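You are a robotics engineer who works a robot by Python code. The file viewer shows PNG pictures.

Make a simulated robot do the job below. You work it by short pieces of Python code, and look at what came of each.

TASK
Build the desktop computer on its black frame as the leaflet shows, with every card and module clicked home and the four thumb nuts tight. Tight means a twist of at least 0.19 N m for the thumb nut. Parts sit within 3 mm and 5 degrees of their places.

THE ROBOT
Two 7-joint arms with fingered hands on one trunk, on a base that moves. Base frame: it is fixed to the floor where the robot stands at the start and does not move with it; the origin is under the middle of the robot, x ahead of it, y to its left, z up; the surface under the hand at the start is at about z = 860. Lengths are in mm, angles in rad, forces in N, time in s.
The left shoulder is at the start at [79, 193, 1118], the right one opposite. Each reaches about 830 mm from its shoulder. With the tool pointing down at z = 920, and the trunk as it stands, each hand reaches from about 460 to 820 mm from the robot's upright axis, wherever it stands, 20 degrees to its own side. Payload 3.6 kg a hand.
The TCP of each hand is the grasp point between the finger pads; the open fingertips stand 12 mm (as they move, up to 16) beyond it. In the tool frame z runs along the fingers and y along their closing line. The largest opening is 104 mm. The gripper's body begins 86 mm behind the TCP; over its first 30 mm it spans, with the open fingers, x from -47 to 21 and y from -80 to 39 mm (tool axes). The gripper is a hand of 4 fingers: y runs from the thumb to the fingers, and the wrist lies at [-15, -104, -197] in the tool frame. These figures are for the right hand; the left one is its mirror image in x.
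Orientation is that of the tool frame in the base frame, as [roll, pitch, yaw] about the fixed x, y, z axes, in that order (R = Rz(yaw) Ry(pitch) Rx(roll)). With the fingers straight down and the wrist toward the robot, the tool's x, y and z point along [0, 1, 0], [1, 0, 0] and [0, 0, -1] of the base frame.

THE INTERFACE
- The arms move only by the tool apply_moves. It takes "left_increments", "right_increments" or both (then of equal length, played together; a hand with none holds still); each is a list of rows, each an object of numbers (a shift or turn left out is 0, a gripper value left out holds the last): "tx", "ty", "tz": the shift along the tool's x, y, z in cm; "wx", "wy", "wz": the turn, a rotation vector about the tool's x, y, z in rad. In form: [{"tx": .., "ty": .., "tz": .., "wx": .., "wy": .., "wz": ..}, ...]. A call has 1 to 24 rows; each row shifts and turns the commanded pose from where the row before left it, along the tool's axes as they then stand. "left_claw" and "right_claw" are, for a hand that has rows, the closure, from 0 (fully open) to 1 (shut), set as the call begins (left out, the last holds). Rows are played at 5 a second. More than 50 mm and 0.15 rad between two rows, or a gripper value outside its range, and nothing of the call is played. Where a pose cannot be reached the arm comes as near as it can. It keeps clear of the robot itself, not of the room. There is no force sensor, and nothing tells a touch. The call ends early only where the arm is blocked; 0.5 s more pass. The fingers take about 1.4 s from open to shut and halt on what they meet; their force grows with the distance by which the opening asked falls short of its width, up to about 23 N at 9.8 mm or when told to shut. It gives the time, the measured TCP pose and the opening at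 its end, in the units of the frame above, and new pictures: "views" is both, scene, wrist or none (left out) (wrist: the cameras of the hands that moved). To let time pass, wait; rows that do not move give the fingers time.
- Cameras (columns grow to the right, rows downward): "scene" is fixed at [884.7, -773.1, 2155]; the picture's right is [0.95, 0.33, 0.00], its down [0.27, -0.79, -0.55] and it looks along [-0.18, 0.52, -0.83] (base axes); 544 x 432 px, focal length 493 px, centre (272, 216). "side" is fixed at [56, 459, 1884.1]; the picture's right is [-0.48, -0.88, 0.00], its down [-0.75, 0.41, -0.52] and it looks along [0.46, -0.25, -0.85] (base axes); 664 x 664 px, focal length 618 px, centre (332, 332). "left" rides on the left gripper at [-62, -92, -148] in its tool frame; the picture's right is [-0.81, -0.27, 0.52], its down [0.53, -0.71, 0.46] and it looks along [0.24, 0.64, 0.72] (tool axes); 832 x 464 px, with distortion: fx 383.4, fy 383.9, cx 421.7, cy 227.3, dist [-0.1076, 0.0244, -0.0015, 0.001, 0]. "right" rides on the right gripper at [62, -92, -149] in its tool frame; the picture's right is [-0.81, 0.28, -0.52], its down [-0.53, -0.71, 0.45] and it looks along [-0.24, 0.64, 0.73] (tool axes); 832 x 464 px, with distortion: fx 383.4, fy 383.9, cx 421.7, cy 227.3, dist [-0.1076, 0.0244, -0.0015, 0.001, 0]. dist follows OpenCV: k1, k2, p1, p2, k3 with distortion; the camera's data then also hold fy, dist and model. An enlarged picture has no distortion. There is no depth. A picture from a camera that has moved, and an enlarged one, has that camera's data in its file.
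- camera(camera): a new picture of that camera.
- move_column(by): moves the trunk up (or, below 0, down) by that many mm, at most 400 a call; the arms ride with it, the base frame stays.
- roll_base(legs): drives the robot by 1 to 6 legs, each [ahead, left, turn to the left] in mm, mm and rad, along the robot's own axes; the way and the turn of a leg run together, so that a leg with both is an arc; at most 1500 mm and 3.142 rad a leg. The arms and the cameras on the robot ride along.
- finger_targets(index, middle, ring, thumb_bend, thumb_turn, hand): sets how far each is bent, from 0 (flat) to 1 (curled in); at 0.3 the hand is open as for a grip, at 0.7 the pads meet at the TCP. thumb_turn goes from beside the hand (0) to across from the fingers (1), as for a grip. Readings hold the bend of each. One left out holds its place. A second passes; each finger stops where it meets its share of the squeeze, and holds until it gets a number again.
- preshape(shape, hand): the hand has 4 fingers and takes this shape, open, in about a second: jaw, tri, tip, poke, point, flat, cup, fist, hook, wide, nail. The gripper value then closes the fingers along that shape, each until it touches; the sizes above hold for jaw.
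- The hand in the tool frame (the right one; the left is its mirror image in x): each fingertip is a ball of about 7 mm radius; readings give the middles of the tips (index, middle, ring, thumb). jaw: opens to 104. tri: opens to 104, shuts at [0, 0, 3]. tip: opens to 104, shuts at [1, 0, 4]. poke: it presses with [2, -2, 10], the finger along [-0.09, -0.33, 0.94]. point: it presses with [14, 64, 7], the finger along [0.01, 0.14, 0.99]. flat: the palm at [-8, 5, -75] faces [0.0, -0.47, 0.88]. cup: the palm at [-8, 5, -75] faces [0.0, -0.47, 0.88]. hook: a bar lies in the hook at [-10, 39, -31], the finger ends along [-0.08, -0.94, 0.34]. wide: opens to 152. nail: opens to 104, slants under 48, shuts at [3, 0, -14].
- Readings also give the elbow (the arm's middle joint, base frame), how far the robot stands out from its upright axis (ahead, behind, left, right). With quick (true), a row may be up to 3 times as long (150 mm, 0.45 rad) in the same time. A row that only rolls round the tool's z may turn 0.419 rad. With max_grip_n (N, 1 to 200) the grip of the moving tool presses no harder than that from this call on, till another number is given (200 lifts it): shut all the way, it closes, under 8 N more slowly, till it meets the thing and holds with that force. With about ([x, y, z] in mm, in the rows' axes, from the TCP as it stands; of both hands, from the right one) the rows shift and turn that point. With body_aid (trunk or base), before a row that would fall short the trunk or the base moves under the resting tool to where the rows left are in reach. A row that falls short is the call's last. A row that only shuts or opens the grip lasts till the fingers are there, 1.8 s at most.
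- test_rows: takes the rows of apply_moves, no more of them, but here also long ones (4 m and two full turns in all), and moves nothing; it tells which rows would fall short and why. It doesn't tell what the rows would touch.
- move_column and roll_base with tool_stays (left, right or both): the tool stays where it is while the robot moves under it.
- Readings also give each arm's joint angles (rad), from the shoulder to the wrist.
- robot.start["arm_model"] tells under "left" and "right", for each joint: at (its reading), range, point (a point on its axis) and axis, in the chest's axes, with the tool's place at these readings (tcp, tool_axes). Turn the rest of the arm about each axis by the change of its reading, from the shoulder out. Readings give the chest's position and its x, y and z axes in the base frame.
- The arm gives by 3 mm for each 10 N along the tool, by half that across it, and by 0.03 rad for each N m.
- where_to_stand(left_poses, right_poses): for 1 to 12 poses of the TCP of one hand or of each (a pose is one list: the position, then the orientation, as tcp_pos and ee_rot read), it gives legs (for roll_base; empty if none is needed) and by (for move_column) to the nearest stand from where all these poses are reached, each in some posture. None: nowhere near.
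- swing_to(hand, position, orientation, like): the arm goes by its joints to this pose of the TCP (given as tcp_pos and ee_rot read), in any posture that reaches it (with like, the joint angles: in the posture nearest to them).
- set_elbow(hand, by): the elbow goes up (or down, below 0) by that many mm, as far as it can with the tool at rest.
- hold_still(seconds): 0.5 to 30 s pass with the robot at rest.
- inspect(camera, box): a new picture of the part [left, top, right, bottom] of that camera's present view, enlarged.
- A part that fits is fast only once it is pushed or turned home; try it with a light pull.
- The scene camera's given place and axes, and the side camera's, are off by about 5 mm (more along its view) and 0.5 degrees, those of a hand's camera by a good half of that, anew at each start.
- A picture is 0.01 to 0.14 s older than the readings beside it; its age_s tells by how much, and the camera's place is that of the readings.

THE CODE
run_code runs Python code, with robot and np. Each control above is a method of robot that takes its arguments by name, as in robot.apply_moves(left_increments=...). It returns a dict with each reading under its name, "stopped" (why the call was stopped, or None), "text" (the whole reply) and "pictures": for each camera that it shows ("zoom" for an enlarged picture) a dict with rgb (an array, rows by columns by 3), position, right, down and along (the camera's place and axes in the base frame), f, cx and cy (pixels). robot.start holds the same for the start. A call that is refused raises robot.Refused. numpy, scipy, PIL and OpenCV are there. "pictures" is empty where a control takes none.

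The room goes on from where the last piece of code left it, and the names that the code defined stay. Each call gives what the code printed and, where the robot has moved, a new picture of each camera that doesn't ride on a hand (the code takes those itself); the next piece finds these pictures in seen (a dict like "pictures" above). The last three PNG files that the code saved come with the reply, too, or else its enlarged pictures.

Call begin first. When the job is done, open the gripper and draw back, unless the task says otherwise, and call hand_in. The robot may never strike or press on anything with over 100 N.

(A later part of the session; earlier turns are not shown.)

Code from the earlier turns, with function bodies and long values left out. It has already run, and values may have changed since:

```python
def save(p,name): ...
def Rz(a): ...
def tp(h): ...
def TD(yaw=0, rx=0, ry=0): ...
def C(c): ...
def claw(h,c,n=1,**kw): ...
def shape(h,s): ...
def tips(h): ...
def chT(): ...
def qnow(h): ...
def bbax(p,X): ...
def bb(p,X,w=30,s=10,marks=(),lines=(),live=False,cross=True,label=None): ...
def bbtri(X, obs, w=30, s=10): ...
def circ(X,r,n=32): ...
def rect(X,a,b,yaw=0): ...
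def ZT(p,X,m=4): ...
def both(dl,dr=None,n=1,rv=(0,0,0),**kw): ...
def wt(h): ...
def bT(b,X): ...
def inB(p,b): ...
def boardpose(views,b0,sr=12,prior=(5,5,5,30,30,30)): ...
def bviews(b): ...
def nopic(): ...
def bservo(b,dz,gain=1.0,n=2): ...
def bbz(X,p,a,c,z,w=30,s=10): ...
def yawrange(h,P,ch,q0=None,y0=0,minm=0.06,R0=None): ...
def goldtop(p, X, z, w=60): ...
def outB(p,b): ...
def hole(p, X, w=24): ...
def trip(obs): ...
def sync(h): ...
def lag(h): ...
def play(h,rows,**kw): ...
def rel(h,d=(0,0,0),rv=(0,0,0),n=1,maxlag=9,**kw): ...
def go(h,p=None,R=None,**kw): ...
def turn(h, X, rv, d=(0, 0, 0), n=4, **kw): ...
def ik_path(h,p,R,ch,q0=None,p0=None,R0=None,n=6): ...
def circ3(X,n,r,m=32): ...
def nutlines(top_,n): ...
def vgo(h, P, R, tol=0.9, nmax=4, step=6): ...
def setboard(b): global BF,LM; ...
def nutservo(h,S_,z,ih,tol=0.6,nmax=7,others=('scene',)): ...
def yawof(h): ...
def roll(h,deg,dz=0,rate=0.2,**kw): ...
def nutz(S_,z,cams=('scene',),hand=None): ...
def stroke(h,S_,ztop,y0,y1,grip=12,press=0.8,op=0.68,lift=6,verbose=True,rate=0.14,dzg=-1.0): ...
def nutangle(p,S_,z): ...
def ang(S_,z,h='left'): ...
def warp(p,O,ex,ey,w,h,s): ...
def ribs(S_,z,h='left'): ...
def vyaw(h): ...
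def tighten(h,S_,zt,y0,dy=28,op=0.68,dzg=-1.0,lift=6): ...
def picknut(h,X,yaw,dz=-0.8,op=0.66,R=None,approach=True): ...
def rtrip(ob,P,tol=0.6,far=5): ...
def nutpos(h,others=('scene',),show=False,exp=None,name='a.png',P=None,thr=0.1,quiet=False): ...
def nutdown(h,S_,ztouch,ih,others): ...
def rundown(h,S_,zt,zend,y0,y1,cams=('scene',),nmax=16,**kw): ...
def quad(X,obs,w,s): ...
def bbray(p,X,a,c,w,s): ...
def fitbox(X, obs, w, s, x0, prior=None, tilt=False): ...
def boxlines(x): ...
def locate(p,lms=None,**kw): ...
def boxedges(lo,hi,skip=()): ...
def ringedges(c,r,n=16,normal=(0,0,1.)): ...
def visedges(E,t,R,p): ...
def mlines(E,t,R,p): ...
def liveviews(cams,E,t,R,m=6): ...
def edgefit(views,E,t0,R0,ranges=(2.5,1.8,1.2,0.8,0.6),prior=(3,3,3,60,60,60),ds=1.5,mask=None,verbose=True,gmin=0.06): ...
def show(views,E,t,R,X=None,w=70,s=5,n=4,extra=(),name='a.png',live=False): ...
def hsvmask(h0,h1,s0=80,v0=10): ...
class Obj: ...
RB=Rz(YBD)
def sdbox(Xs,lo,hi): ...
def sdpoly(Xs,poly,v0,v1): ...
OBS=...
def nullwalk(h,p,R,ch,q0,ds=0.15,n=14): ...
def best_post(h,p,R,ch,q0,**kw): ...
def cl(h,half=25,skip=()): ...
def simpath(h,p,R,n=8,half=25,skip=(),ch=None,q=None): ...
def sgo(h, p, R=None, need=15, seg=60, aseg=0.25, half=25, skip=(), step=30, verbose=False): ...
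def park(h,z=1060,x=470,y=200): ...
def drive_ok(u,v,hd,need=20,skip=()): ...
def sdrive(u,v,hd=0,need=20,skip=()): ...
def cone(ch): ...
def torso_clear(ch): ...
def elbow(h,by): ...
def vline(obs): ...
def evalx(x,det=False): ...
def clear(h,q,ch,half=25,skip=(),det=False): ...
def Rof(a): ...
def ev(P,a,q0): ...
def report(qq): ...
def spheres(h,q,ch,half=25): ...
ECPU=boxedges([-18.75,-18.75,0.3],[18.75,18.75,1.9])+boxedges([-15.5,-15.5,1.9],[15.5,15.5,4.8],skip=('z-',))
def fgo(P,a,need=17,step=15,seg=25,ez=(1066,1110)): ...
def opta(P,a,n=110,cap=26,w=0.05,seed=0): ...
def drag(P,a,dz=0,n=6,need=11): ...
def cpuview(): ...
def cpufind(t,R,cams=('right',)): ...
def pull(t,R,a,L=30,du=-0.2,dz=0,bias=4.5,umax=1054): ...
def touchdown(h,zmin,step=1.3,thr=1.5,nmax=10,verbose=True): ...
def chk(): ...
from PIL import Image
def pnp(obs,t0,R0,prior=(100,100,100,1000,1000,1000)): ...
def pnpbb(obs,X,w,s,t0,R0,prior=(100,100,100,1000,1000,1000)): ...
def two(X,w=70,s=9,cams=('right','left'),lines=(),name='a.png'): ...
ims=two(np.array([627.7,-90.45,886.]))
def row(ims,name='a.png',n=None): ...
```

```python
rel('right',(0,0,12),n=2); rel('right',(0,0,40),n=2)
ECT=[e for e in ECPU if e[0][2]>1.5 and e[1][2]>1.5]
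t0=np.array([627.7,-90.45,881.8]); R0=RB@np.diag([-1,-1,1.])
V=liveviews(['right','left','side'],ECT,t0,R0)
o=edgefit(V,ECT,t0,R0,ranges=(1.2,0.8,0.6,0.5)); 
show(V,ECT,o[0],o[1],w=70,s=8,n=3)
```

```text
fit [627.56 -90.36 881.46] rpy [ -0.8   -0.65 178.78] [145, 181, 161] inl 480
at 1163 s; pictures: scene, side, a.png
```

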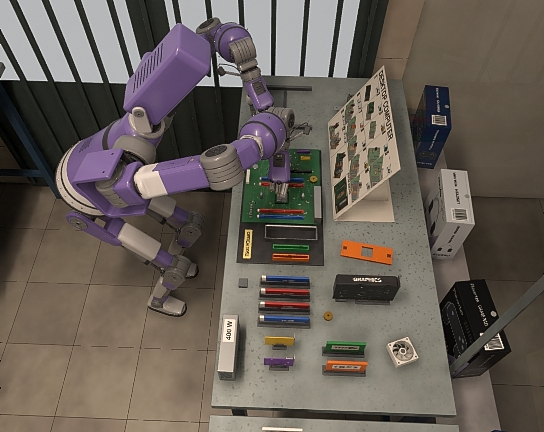

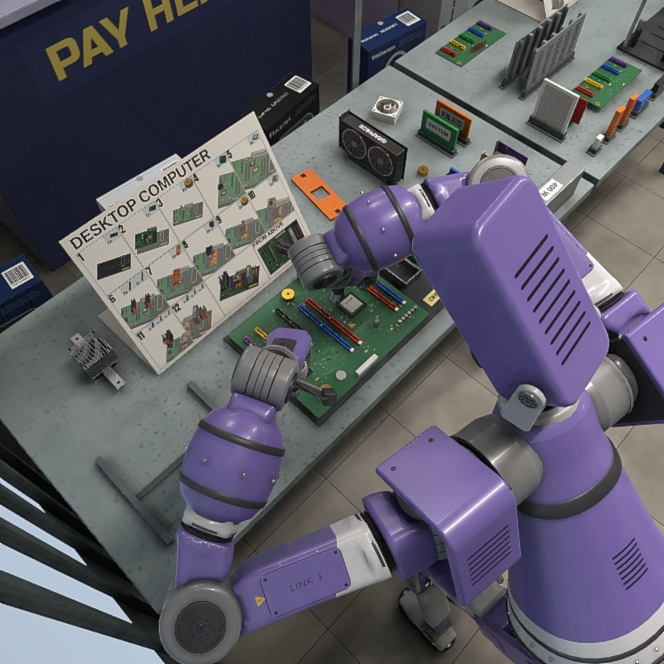

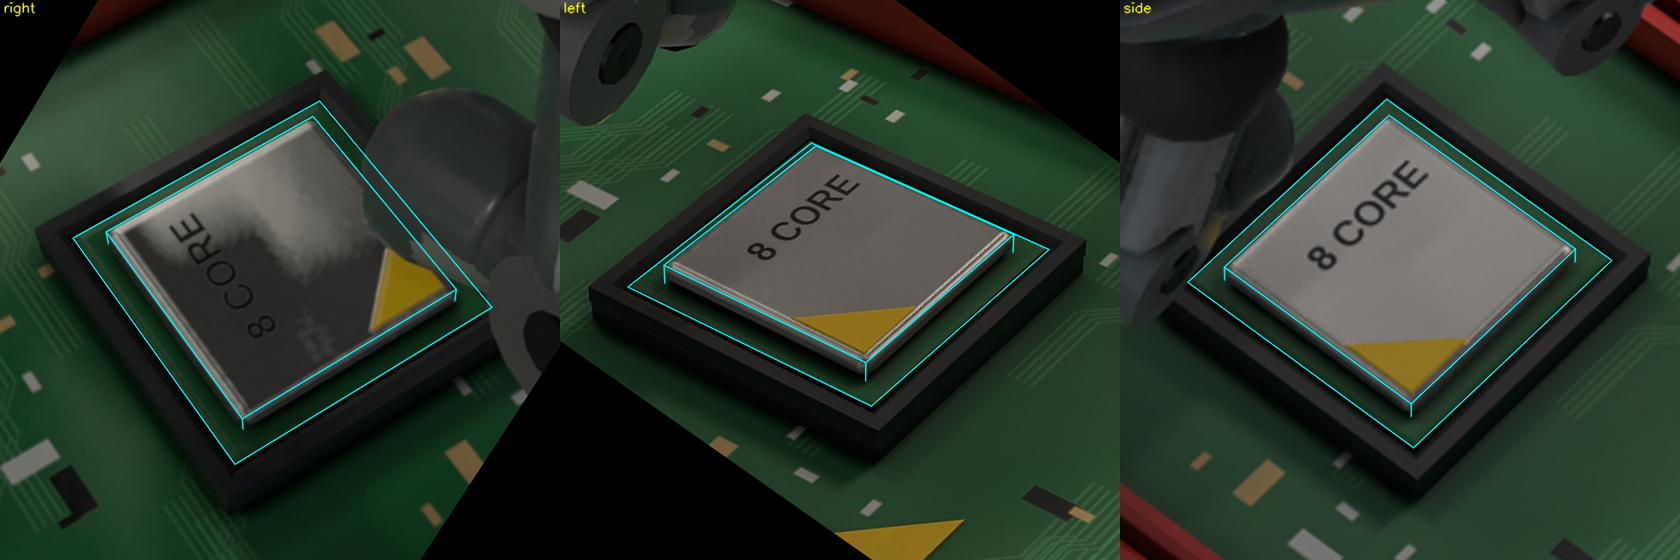

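```python
sgo('right',np.array([627,-90,1000.]),TD(-91))
shape('right','jaw'); claw('right',0.75,max_grip_n=200)
print(tips('right'))
pl=locate(C('left')); pr=locate(C('right')); pside=C('side'); psc=C('scene')
ims=[]
for X in [(560,-28,886),(698,-30,886)]:
    for p in (pl,pr,pside,psc):
        try: ims.append(bb(p,np.array(X,float),50,8,live=True,label=p['cam']))
        except Exception as e: ims.append(np.zeros((400,400,3),np.uint8))
row(ims,n=4); save(pr,'b.png')
```

```text
[[  5.5  14.6   3.2]
 [-11.2  19.2   2.3]
 [-27.1  20.8  -0.3]
 [  0.9 -12.3   1.6]]
at 1168 s; pictures: scene, side, a.png, b.png
```

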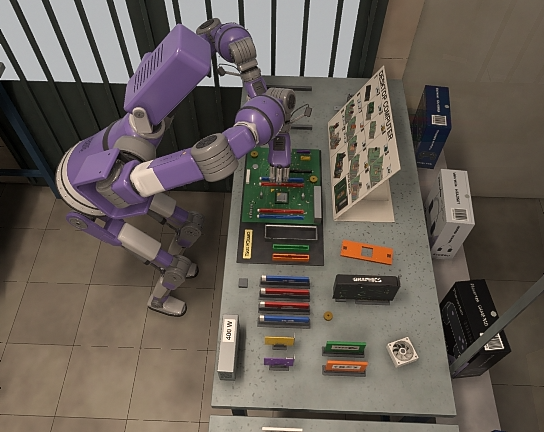

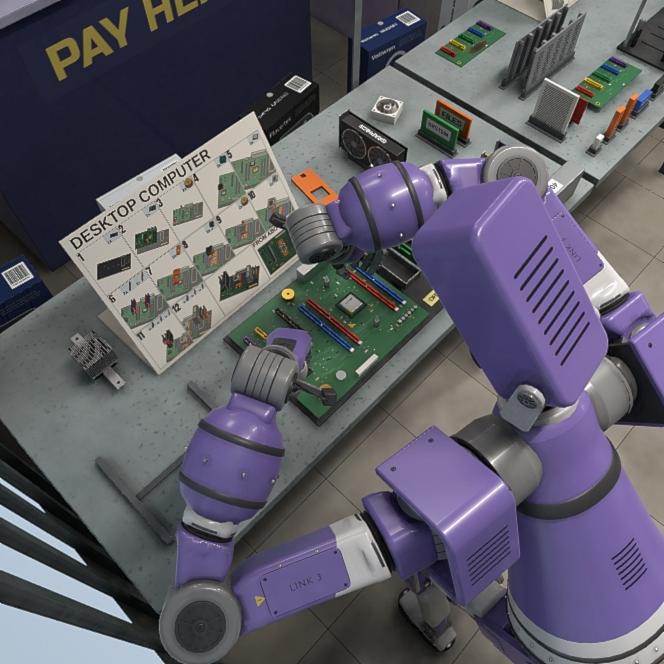

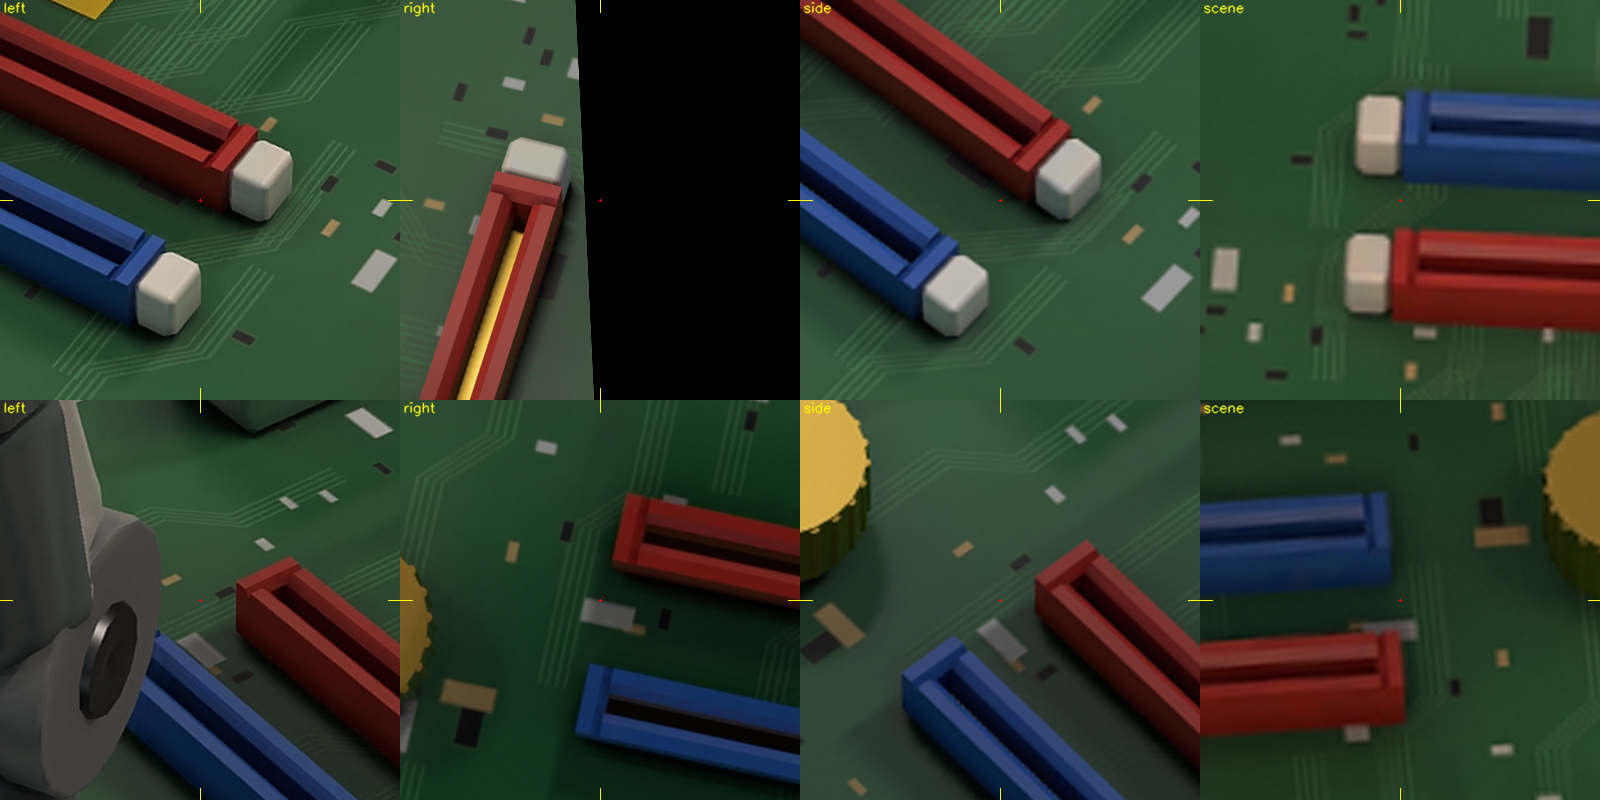

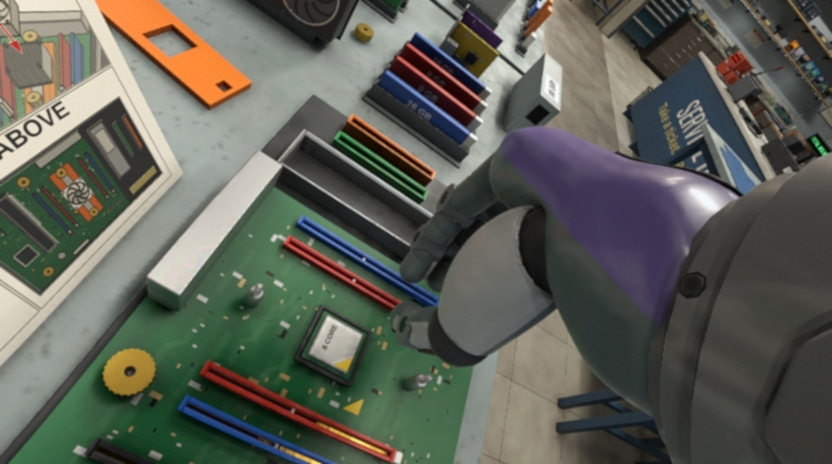

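```python
Xn=np.array([560,-28,886.]); Xf=np.array([698,-30,886.])
def T3(X,obs,w=50,s=8):
    A=np.zeros((3,3)); b=np.zeros(3); rs=[]
    for p,(a,c) in obs:
        o,d=bbray(p,X,a,c,w,s); M=np.eye(3)-np.outer(d,d); A+=M; b+=M@o; rs.append((o,M))
    P=np.linalg.solve(A,b); return P,[round(float(np.linalg.norm(M@(P-o))),2) for o,M in rs]
print('red near v-',T3(Xn,[(pl,(250,126)),(pside,(264,119)),(psc,(195,280))]))
print('red near v+',T3(Xn,[(pl,(213,168)),(pside,(223,168)),(psc,(197,229))]))
print('blue near v-',T3(Xn,[(pl,(157,235)),(pside,(152,233)),(psc,(205,143))]))
print('blue near v+',T3(Xn,[(pl,(118,275)),(pside,(110,282)),(psc,(207,92))]))
print('red far v-',T3(Xf,[(pr,(228,93)),(pside,(287,141)),(psc,(202,283))]))
print('red far v+',T3(Xf,[(pr,(215,160)),(pside,(237,179)),(psc,(199,231))]))
print('blue far v-',T3(Xf,[(pr,(191,263)),(pside,(155,237)),(psc,(188,143))]))
print('blue far v+',T3(Xf,[(pr,(177,332)),(pside,(103,277)),(psc,(185,92))]))
ims=[]
for X in [(570,-388,895),(708,-388,895)]:
    for p in (pr,pside,psc):
        try: ims.append(bb(p,np.array(X,float),70,7,live=True,label=p['cam']))
        except Exception as e: ims.append(np.zeros((490,490,3),np.uint8))
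row(ims,n=3)
```

```text
red near v- (array([560.393, -41.414, 887.234]), [0.27, 0.32, 0.39])
red near v+ (array([560.398, -32.972, 886.821]), [0.61, 0.07, 0.56])
blue near v- (array([560.8  , -19.745, 887.279]), [0.38, 0.4, 0.58])
blue near v+ (array([560.832, -11.422, 887.302]), [0.77, 0.16, 0.79])
red far v- (array([697.033, -43.758, 886.868]), [0.19, 0.12, 0.1])
red far v+ (array([697.188, -35.292, 886.475]), [0.06, 0.17, 0.2])
blue far v- (array([697.322, -21.769, 886.963]), [0.24, 0.18, 0.13])
blue far v+ (array([697.522, -13.163, 886.363]), [0.06, 0.21, 0.21])
at 1168 s; pictures: a.png
```

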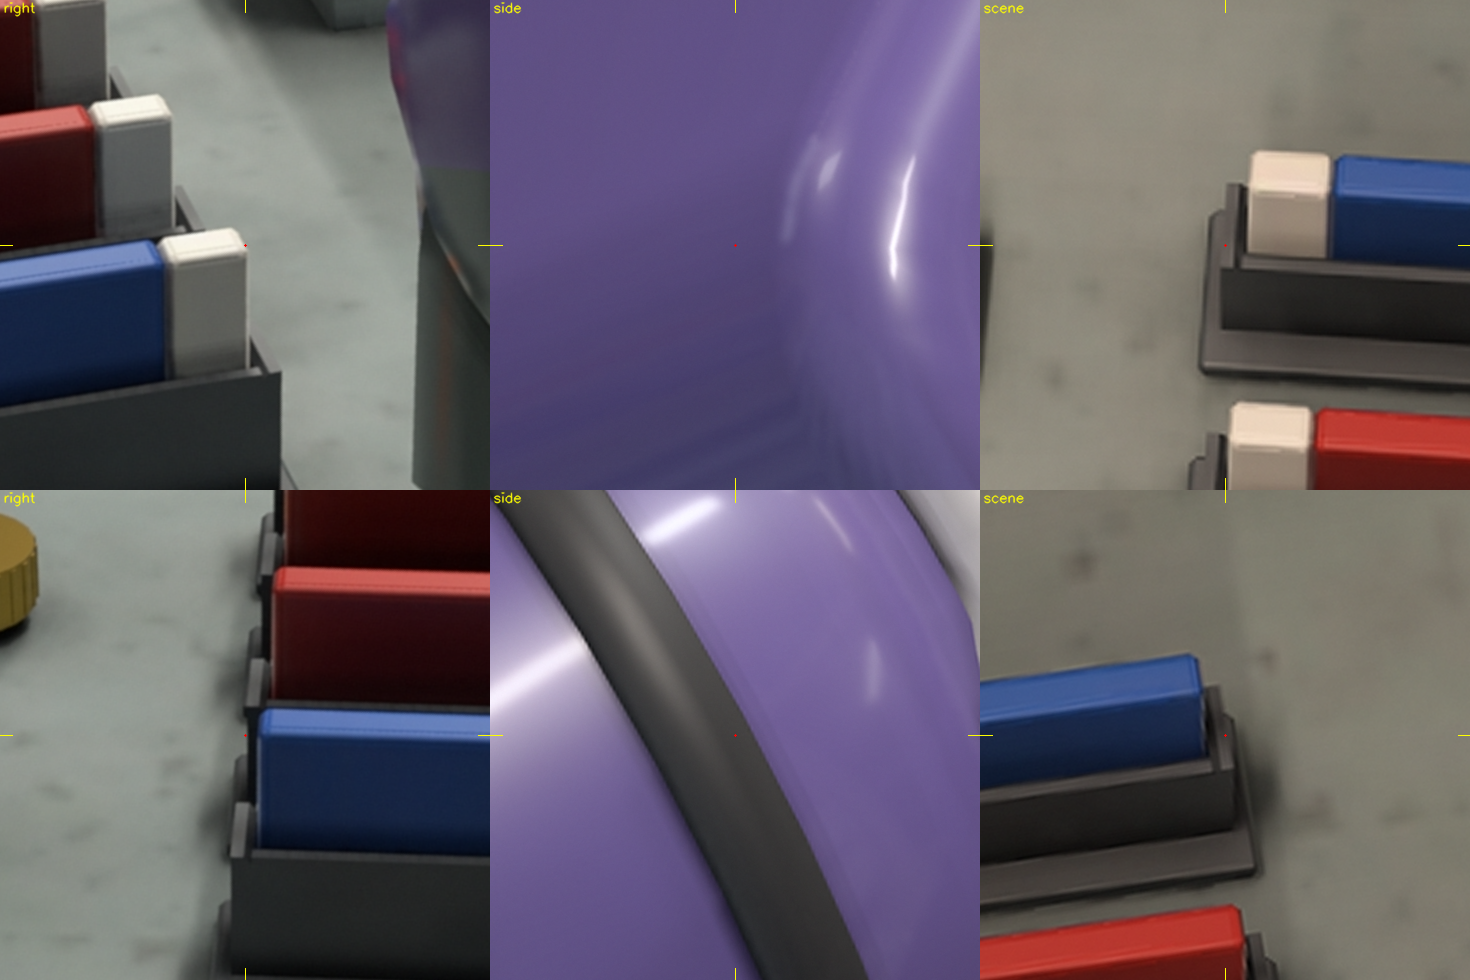

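```python
Xa=np.array([570,-388,895.]); Xb=np.array([708,-388,895.])
print(T3(Xa,[(pr,(246,241)),(psc,(271,152))],70,7), T3(Xa,[(pr,(237,227)),(psc,(268,190))],70,7))
print(T3(Xb,[(pr,(258,238)),(psc,(216,163))],70,7), T3(Xb,[(pr,(262,218)),(psc,(222,200))],70,7))
print('holder top', T3(Xb,[(pr,(231,364)),(psc,(243,195))],70,7))
ESL=[e for e in boxedges((-68.35,-4.2,-8),(68.35,4.2,0)) if max(e[0][2],e[1][2])>-1]
SL={}
for k,dv in (('bL',74),('rL',52),('rR',-52),('bR',-74)):
    t0=np.array([627.9,-90.45,886.9])+RB@np.array([0,dv,0])
    V=liveviews(['right','left','side','scene'],ESL,t0,RB)
    o=edgefit(V,ESL,t0,RB,ranges=(1.2,0.8,0.6,0.5),prior=(3,3,3,0.1,1,5)); SL[k]=o[0]; print(k,t0)
show(V,ESL,o[0],o[1],w=160,s=4,n=2)
for yaw in (-91,89):
    for P in [(640,-388,900),(640,-508,900),(628,-16,915),(628,-164,915)]:
        try: 
            r=best_post('right',np.array(P,float),TD(yaw),chT(),qnow('right')); print(yaw,P,r)
        except Exception as e: print(yaw,P,'ERR',e)
```

```text
(array([ 573.161, -376.882,  902.799]), [0.1, 0.1]) (array([ 572.923, -382.411,  901.785]), [0.03, 0.03])
(array([ 705.596, -378.145,  902.554]), [0.17, 0.17]) (array([ 705.39 , -383.939,  902.2  ]), [0.04, 0.04])
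holder top (array([ 709.662, -374.46 ,  883.701]), [0.27, 0.27])
fit [629.42 -16.51 886.76] rpy [-0.    0.   -0.95] [132, 186, 196, 132] inl 601
bL [629.127 -16.46  886.9  ]
fit [629.03 -38.41 886.75] rpy [-0.    0.   -0.94] [191, 195, 193, 176] inl 678
rL [628.762 -38.457 886.9  ]
fit [ 627.37 -142.4   886.62] rpy [-0.    0.   -0.97] [153, 195, 174, 192] inl 639
rR [ 627.038 -142.443  886.9  ]
fit [ 626.99 -164.31  886.6 ] rpy [-0.    0.   -0.97] [187, 198, 167, 192] inl 712
bR [ 626.673 -164.44   886.9  ]
-91 (640, -388, 900) (-44.999522744665455, array([ 2.458,  0.733, -1.963,  1.636,  1.285, -1.787,  2.244]))
-91 (640, -508, 900) (-44.999522744666024, array([ 2.373,  0.914, -1.86 ,  1.45 ,  1.11 , -1.699,  1.913]))
-91 (628, -16, 915) (3.0004772553339762, array([ 2.562, -0.263, -2.007,  1.215,  1.888, -1.836,  2.711]))
-91 (628, -164, 915) (3.0004772553342036, array([ 2.601,  0.17 , -2.053,  1.603,  1.735, -1.772,  2.674]))
89 (640, -388, 900) (-999, None)
89 (640, -508, 900) (-999, None)
89 (628, -16, 915) (-999, None)
89 (628, -164, 915) (-999, None)
at 1168 s; pictures: a.png
```

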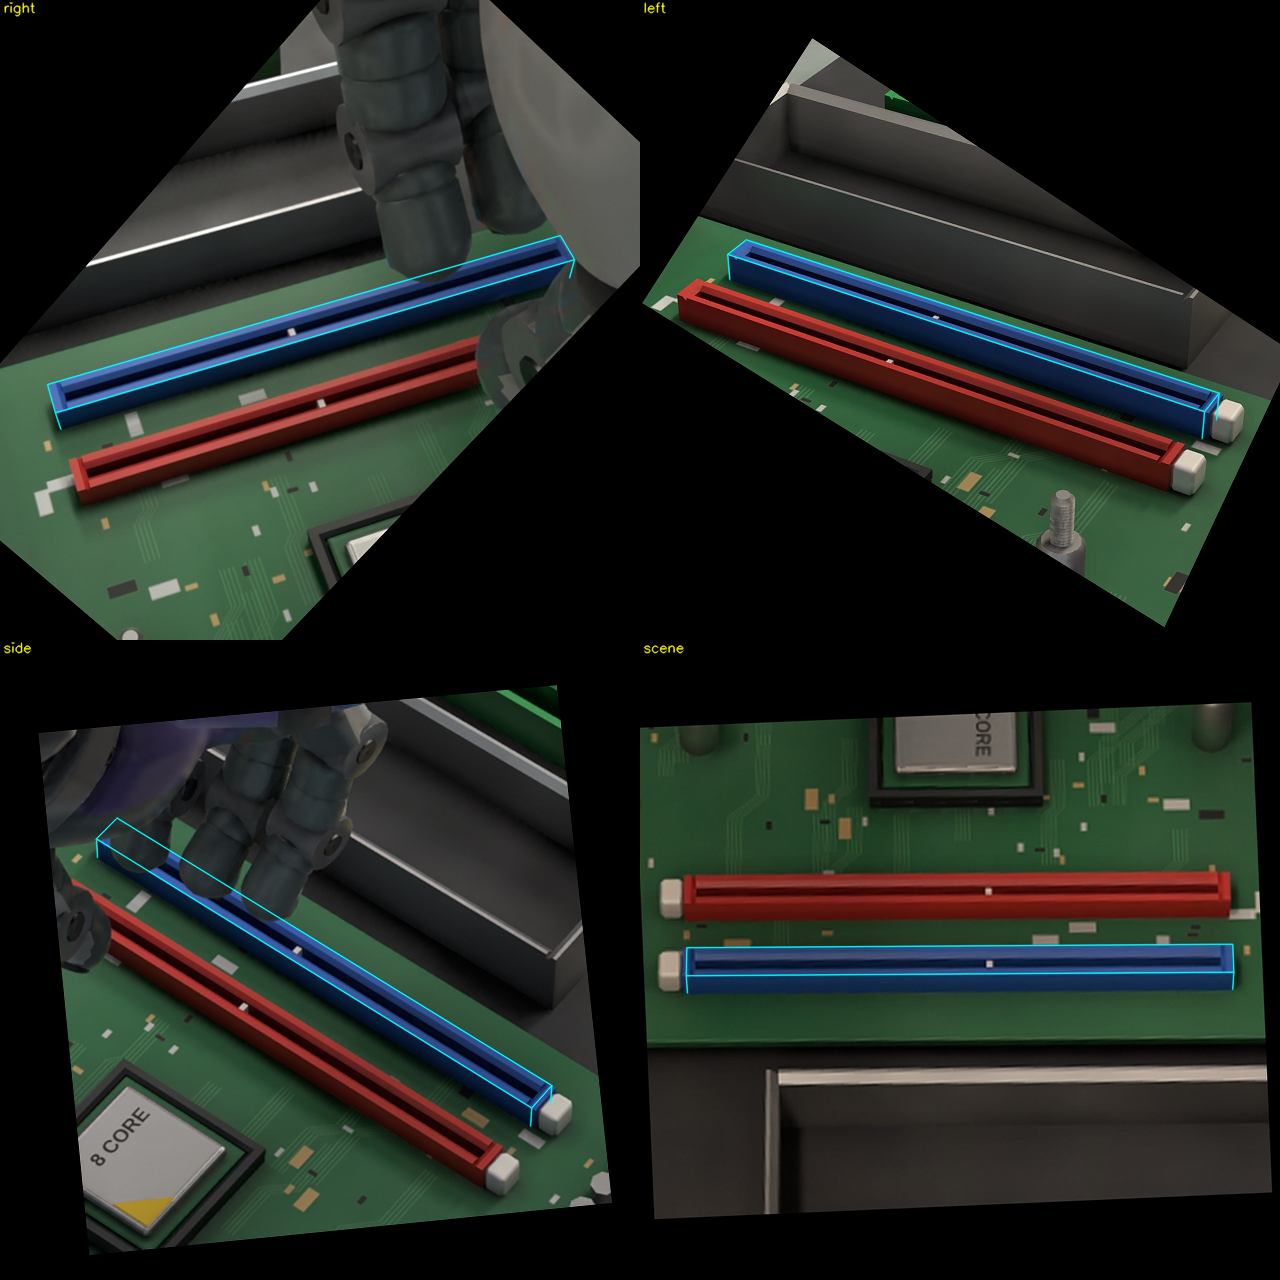

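```python
def OB(name,lo,hi):
    lo=np.array(lo,float); hi=np.array(hi,float); OBS[name]=lambda Xs,lo=lo,hi=hi: sdbox(Xs,lo,hi)
print(OBS['parts'](np.array([[640,-450,1000.]])), OBS['gpu'](np.array([[850,-420,1000.]])), OBS['board'](np.array([[640,-50,1000.]])))
del OBS['parts']
OB('ram',(565,-512,859),(712,-368,903)); OB('cards',(578,-645,859),(672,-550,945)); OB('psu',(466,-648,859),(518,-484,945)); OB('ssd',(738,-648,859),(852,-562,945))
shape('right','tri'); claw('right',0.8); print(tips('right'))
sgo('right',np.array([639,-300,1000.]),TD(-90.5))
sgo('right',np.array([639,-500,965.]),TD(-90.5))
print(cl('right'))
ERT=[e for e in boxedges((-66.5,-3.5,-17),(66.5,3.5,0)) if max(e[0][2],e[1][2])>-1]
RM={}
for k,v in enumerate((-380.3,-420.3,-460.3,-500.3)):
    t0=np.array([639.3,v,902.3]); R0=Rz(np.radians(-0.5))
    V=liveviews(['right','scene'],ERT,t0,R0)
    o=edgefit(V,ERT,t0,R0,ranges=(3,2,1.2,0.8,0.6),prior=(3,3,3,1,1,5)); RM[k]=o
show(V,ERT,o[0],o[1],w=160,s=5,n=2); save(C('right'),'b.png')
```

```text
[55.] [30.] [88.]
[[  7.9  17.2   4.7]
 [ -9.9  18.5   4.7]
 [-25.1  -7.  -56.1]
 [  0.4 -17.9   1.9]]
(22, 'cards', 27)
fit [ 639.38 -380.33  901.75] rpy [ 0.    0.   -0.15] [0, 86] inl 62
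fit [ 638.68 -421.03  904.29] rpy [-0.    0.   -0.61] [124, 108] inl 181
fit [ 638.   -460.94  903.63] rpy [ 0.    0.   -0.51] [157, 106] inl 175
fit [ 637.44 -500.74  903.3 ] rpy [-0.   -0.   -0.42] [140, 139] inl 192
at 1177 s; pictures: scene, side, a.png, b.png
```

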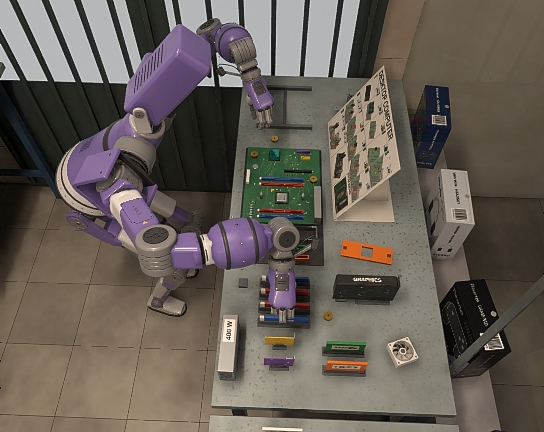

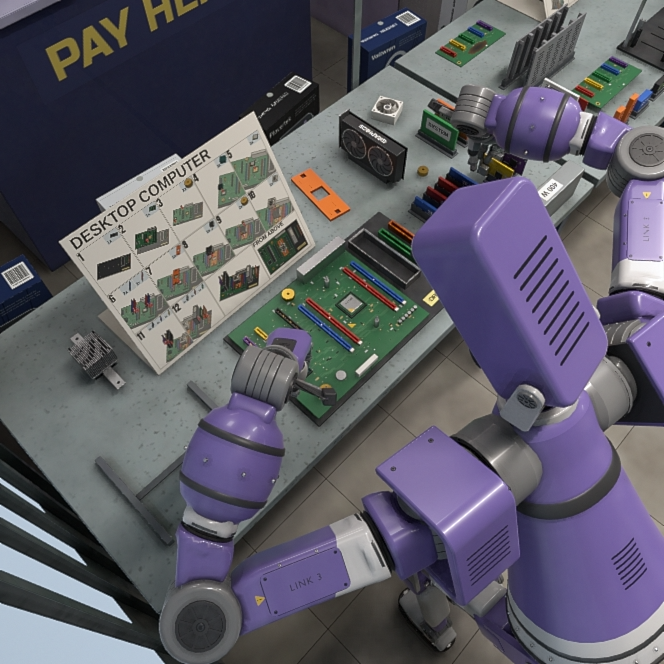

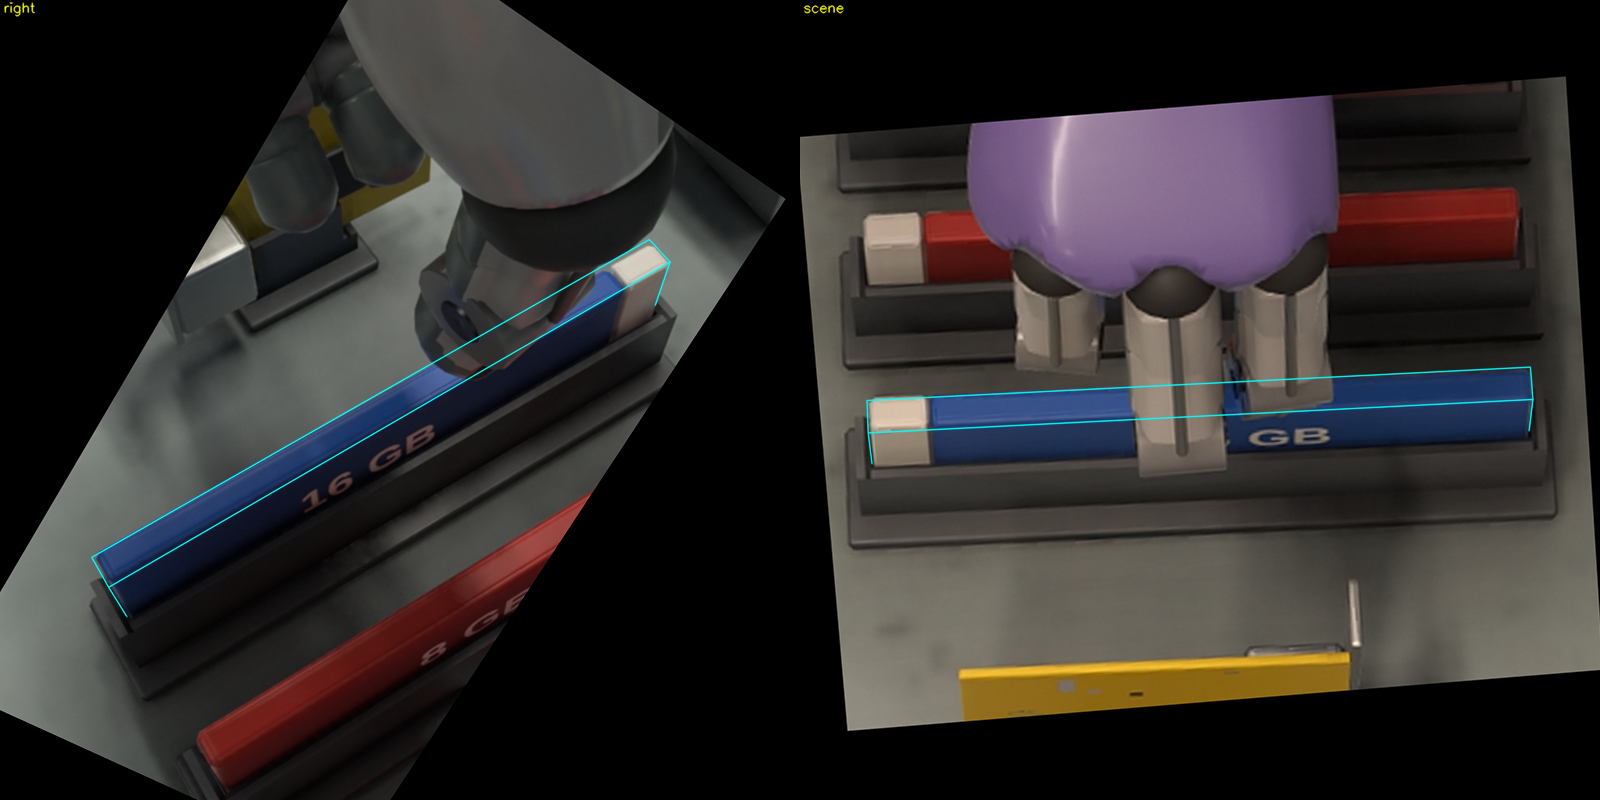

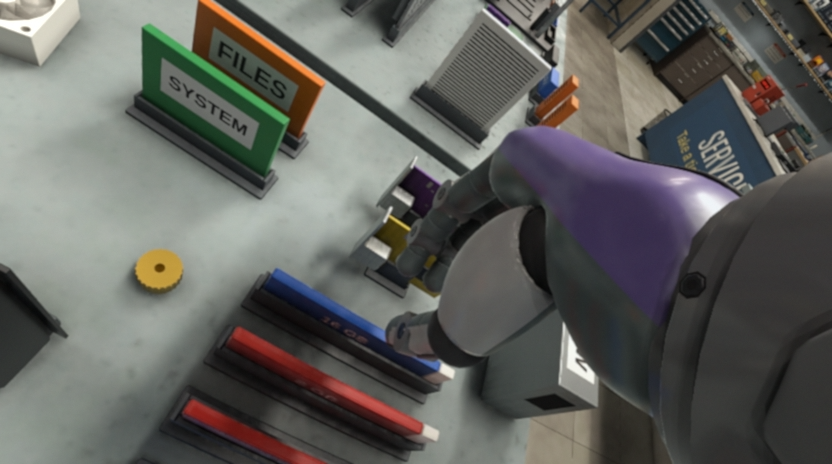

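```python
claw('right',0.86,n=3); print(tips('right'))
P=np.array([638.0,-500.7,920.])
r=vgo('right',P,TD(-90.45)); print(r, wt('right'))
ims=two(np.array([638,-500.7,905.]),w=90,s=6,cams=('right','scene','side')); row(ims)
```

```text
[[  8.9  14.5   4. ]
 [ -9.3  13.9   4.3]
 [-24.7  -6.9 -54.9]
 [ -0.6 -15.3   3. ]]
{'position': array([ 700.626, -404.954, 1070.45 ]), 'right': array([-0.818, -0.26 ,  0.513]), 'down': array([-0.519,  0.718, -0.464]), 'along': array([-0.248, -0.646, -0.722]), 'f': 383.4, 'cx': 421.7, 'cy': 227.3, 'fy': 383.9, 'dist': array([-0.108,  0.024, -0.002,  0.001,  0.   ]), 'model': 'radial', 'age_s': 0.022, 'rgb': array([[[114, 117, 108],
        [115, 117, 109],
        [115, 117, 110],
        ...,
        [ 38,  42,  44],
        [ 49,  53,  56],
        [ 62,  66,  69]],

       [[113, 114, 107],
        [113, 114, 107],
        [114, 115, 108],
        ...,
        [ 39,  43,  47],
        [ 46,  50,  53],
        [ 54,  57,  60]],

       [[108, 109, 102],
        [110, 110, 103],
        [110, 111, 104],
        ...,
        [ 42,  46,  49],
        [ 42,  46,  49],
        [ 45,  49,  51]],

       ...,

       [[158, 166, 158],
        [157, 165, 158],
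        [157, 165, 158],
        ...,
        [ 49,  50,  48],
        [ 50,  50,  49],
        [ 49,  49,  48]],

       [[157, 165, 158],
        [156, 164, 157],
        [156, 164, 158],
        ...,
        [ 49,  50,  49],
        [ 48,  49,  48],
        [ 50,  50,  49]],

       [[158, 164, 159],
        [159, 166, 160],
        [157, 164, 158],
        ...,
        [ 49,  50,  49],
        [ 49,  50,  49],
        [ 48,  49,  49]]], shape=(464, 832, 3), dtype=uint8), 'cam': 'right', 'tcp': (array([ 638.698, -499.201,  921.   ]), array([[ 1.   , -0.014,  0.011],
       [-0.014, -1.   , -0.003],
       [ 0.011,  0.003, -1.   ]])), 'nLM': 0, 'dc': array([0., 0., 0., 0., 0., 0.])} [[ 646.7 -517.1  914.4]
 [ 628.5 -516.5  914.2]
 [ 613.3 -495.4  973.4]
 [ 637.2 -487.3  915.3]]
at 1183 s; pictures: scene, side, a.png
```

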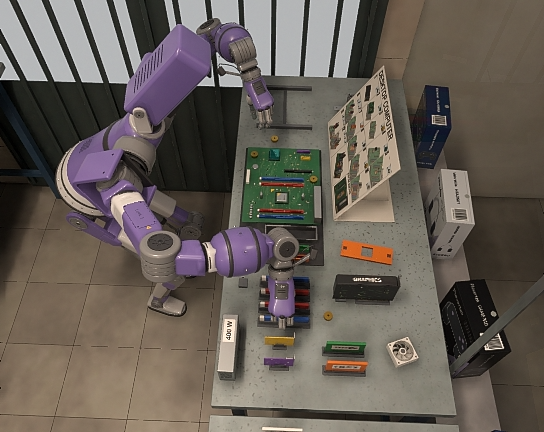

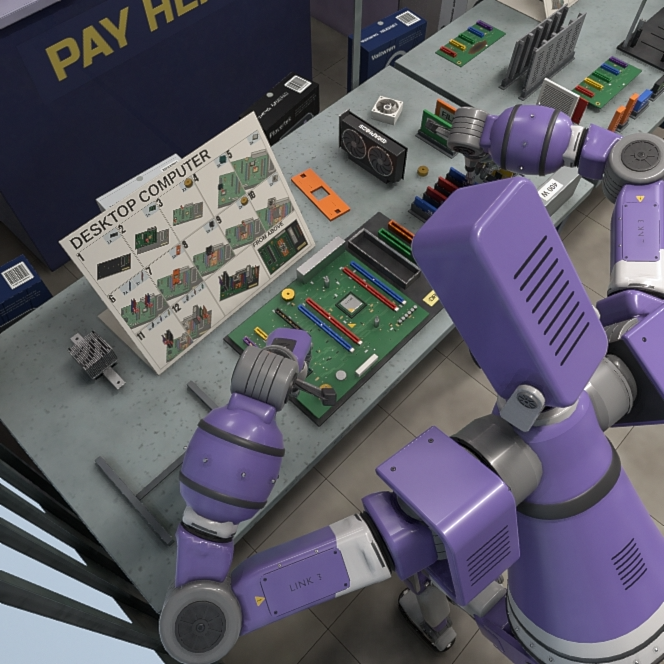

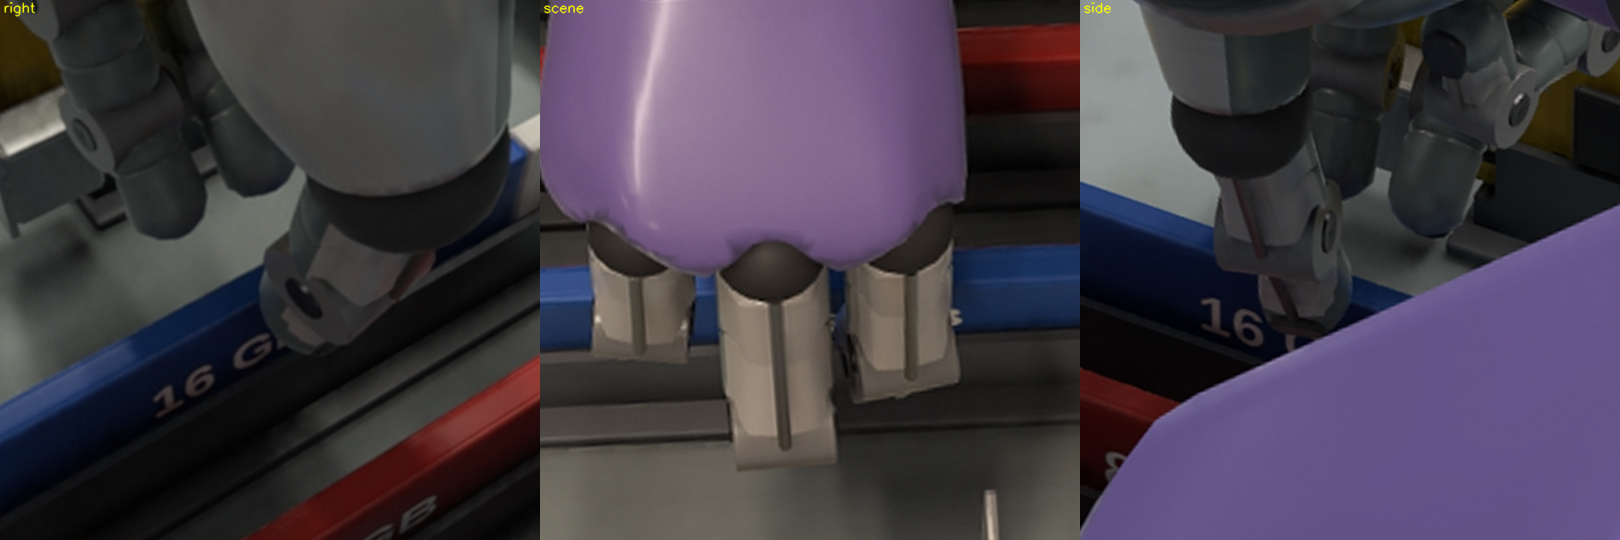

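```python
print(tp('right')[0], lag('right'))
go('right',np.array([638.0,-500.5,900.5]),TD(-90.45),step=7); print(tp('right')[0], lag('right'))
claw('right',1.0,n=3); print(tips('right'), tp('right')[0], lag('right'))
i1=two(np.array([638,-500.7,897.]),w=150,s=3.6,cams=('right','scene','side'))
rel('right',(0,0,6),n=2); print(lag('right'))
i2=two(np.array([638,-500.7,897.]),w=150,s=3.6,cams=('right','scene','side')); row(i1+i2,n=3)
```

```text
[ 637.807 -502.592  918.4  ] [0. 0. 0.]
[ 638.456 -500.595  901.1  ] [0. 0. 0.]
[[  8.    8.8   3.2]
 [ -6.2   7.7   4.1]
 [-24.3  -6.5 -63.1]
 [  1.1  -6.9   2.9]] [ 638.109 -500.692  901.4  ] [-0.347 -0.098  0.3  ]
[ 0.663 -1.481  1.2  ]
at 1186 s; pictures: scene, side, a.png
```

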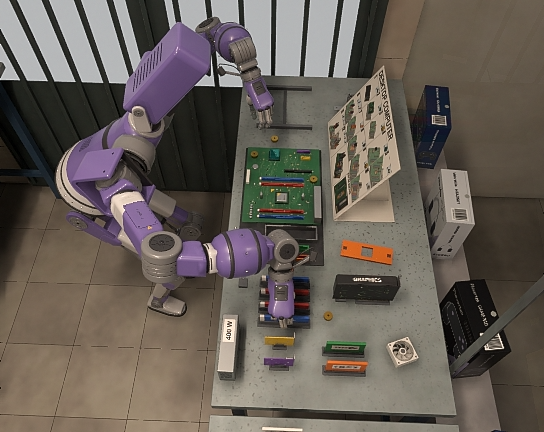

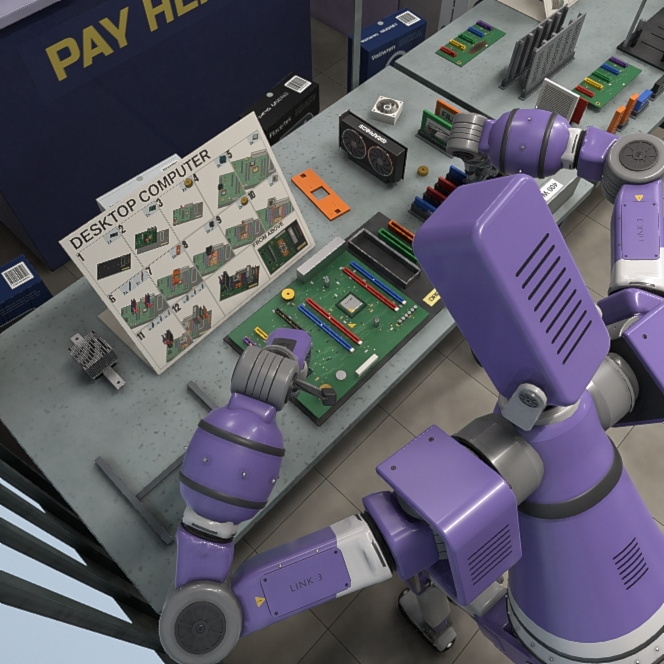

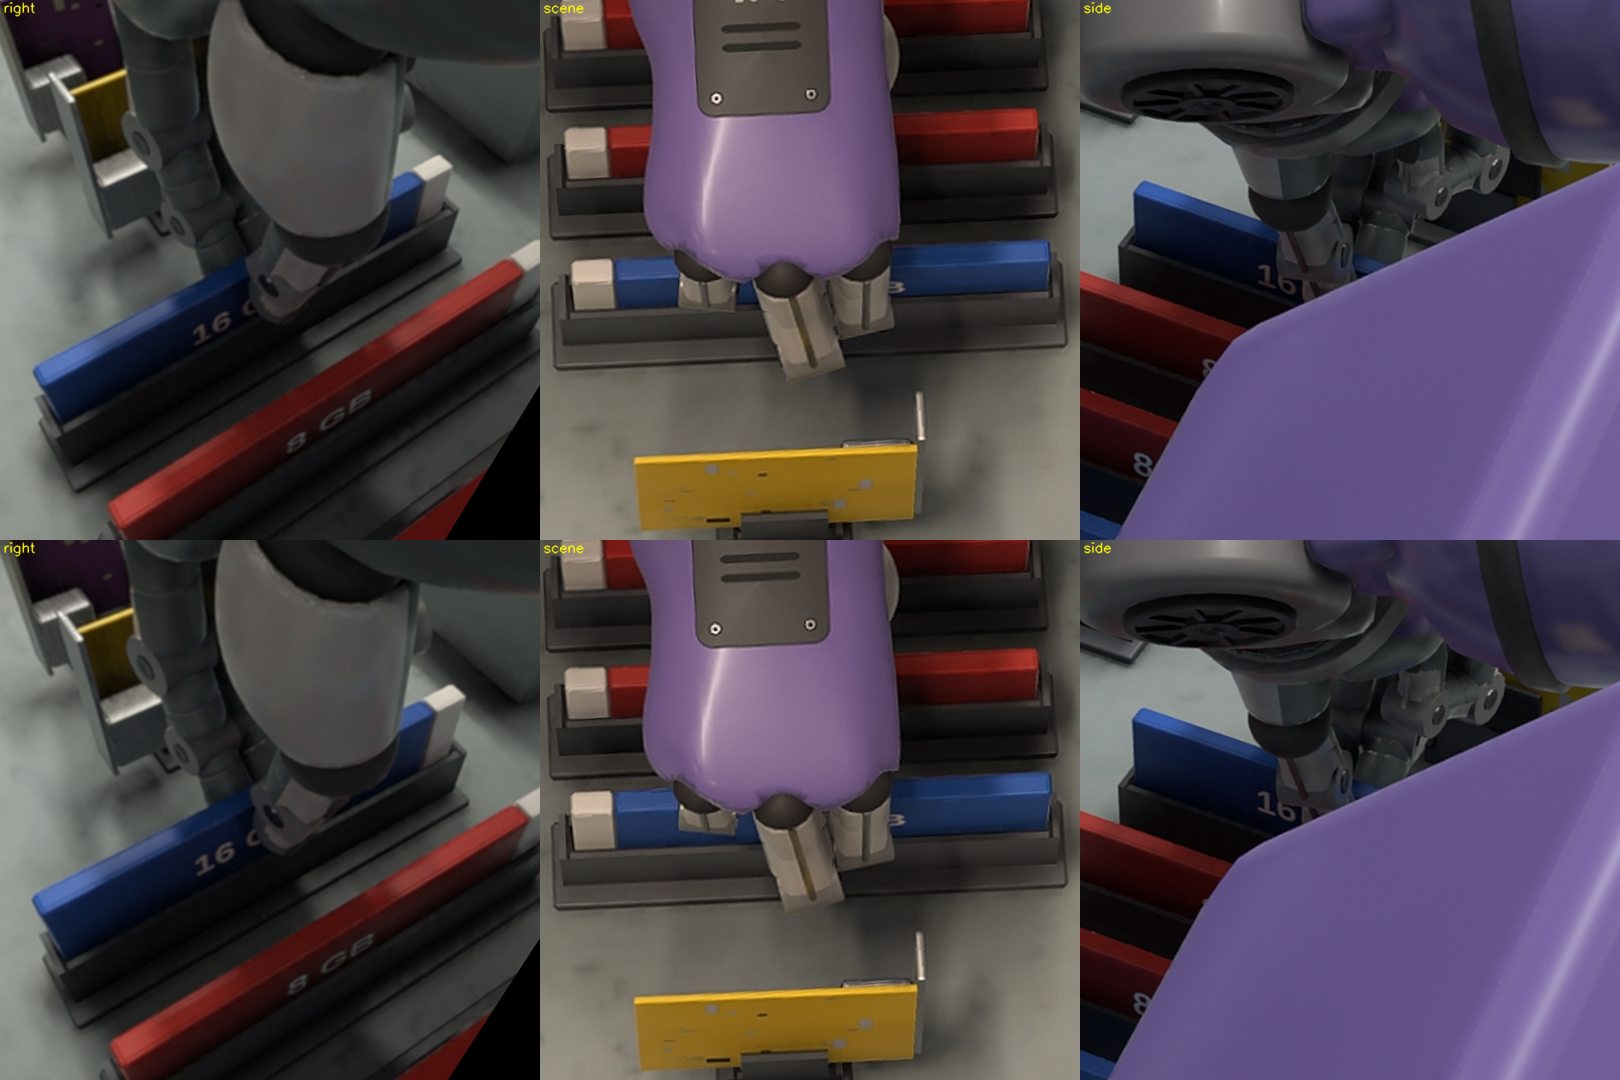

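```python
rel('right',(0,0,12),n=3); print(lag('right')); rel('right',(0,0,20),n=3); print(lag('right'))
i1=two(np.array([638,-500.7,920.]),w=160,s=3.4,cams=('right','scene','side'))
rel('right',(0,0,50),n=3)
sgo('right',np.array([629.5,-250,990.]),TD(-90.95))
sgo('right',np.array([629.5,-16.5,950.]),TD(-90.95))
i2=two(np.array([629.5,-16.5,935.]),w=160,s=3.4,cams=('right','scene','side','left')); row(i1+i2,n=4)
print(tips('right'),tp('right'))
```

```text
[-0.747 -0.111  2.   ]
[-1.043  1.072 -0.299]
[[  9.6   8.5   3.8]
 [ -4.3   9.7   4.5]
 [-24.5  -3.6 -65.7]
 [  0.5  -7.6   2.1]] (array([628.69, -18.06, 947.8 ]), array([[ 1.   , -0.013,  0.005],
       [-0.013, -1.   , -0.001],
       [ 0.005,  0.001, -1.   ]]))
at 1198 s; pictures: scene, side
```

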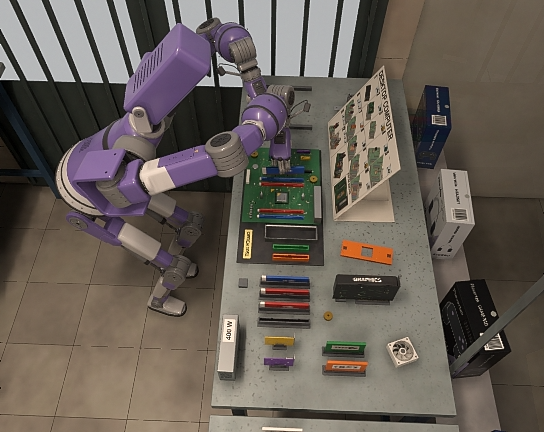

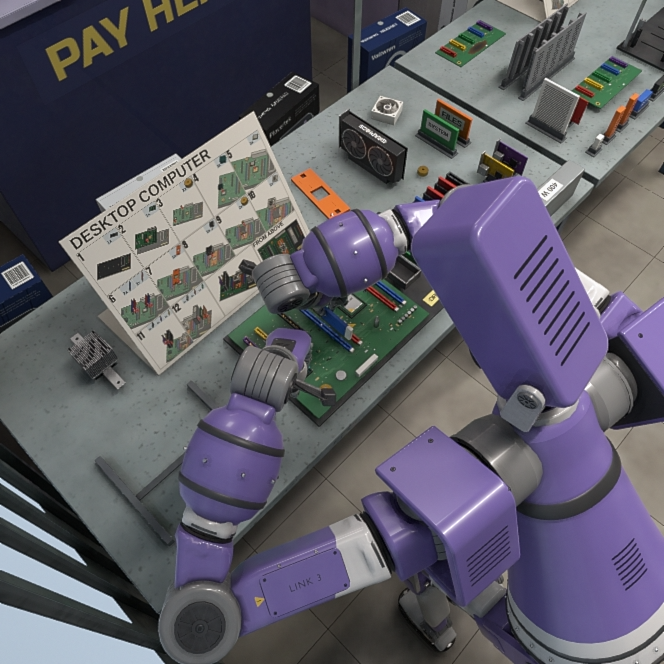

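```python
row(i1+i2[:3],n=3); save(C('left'),'b.png')
```

```text
at 1198 s; pictures: a.png, b.png
```

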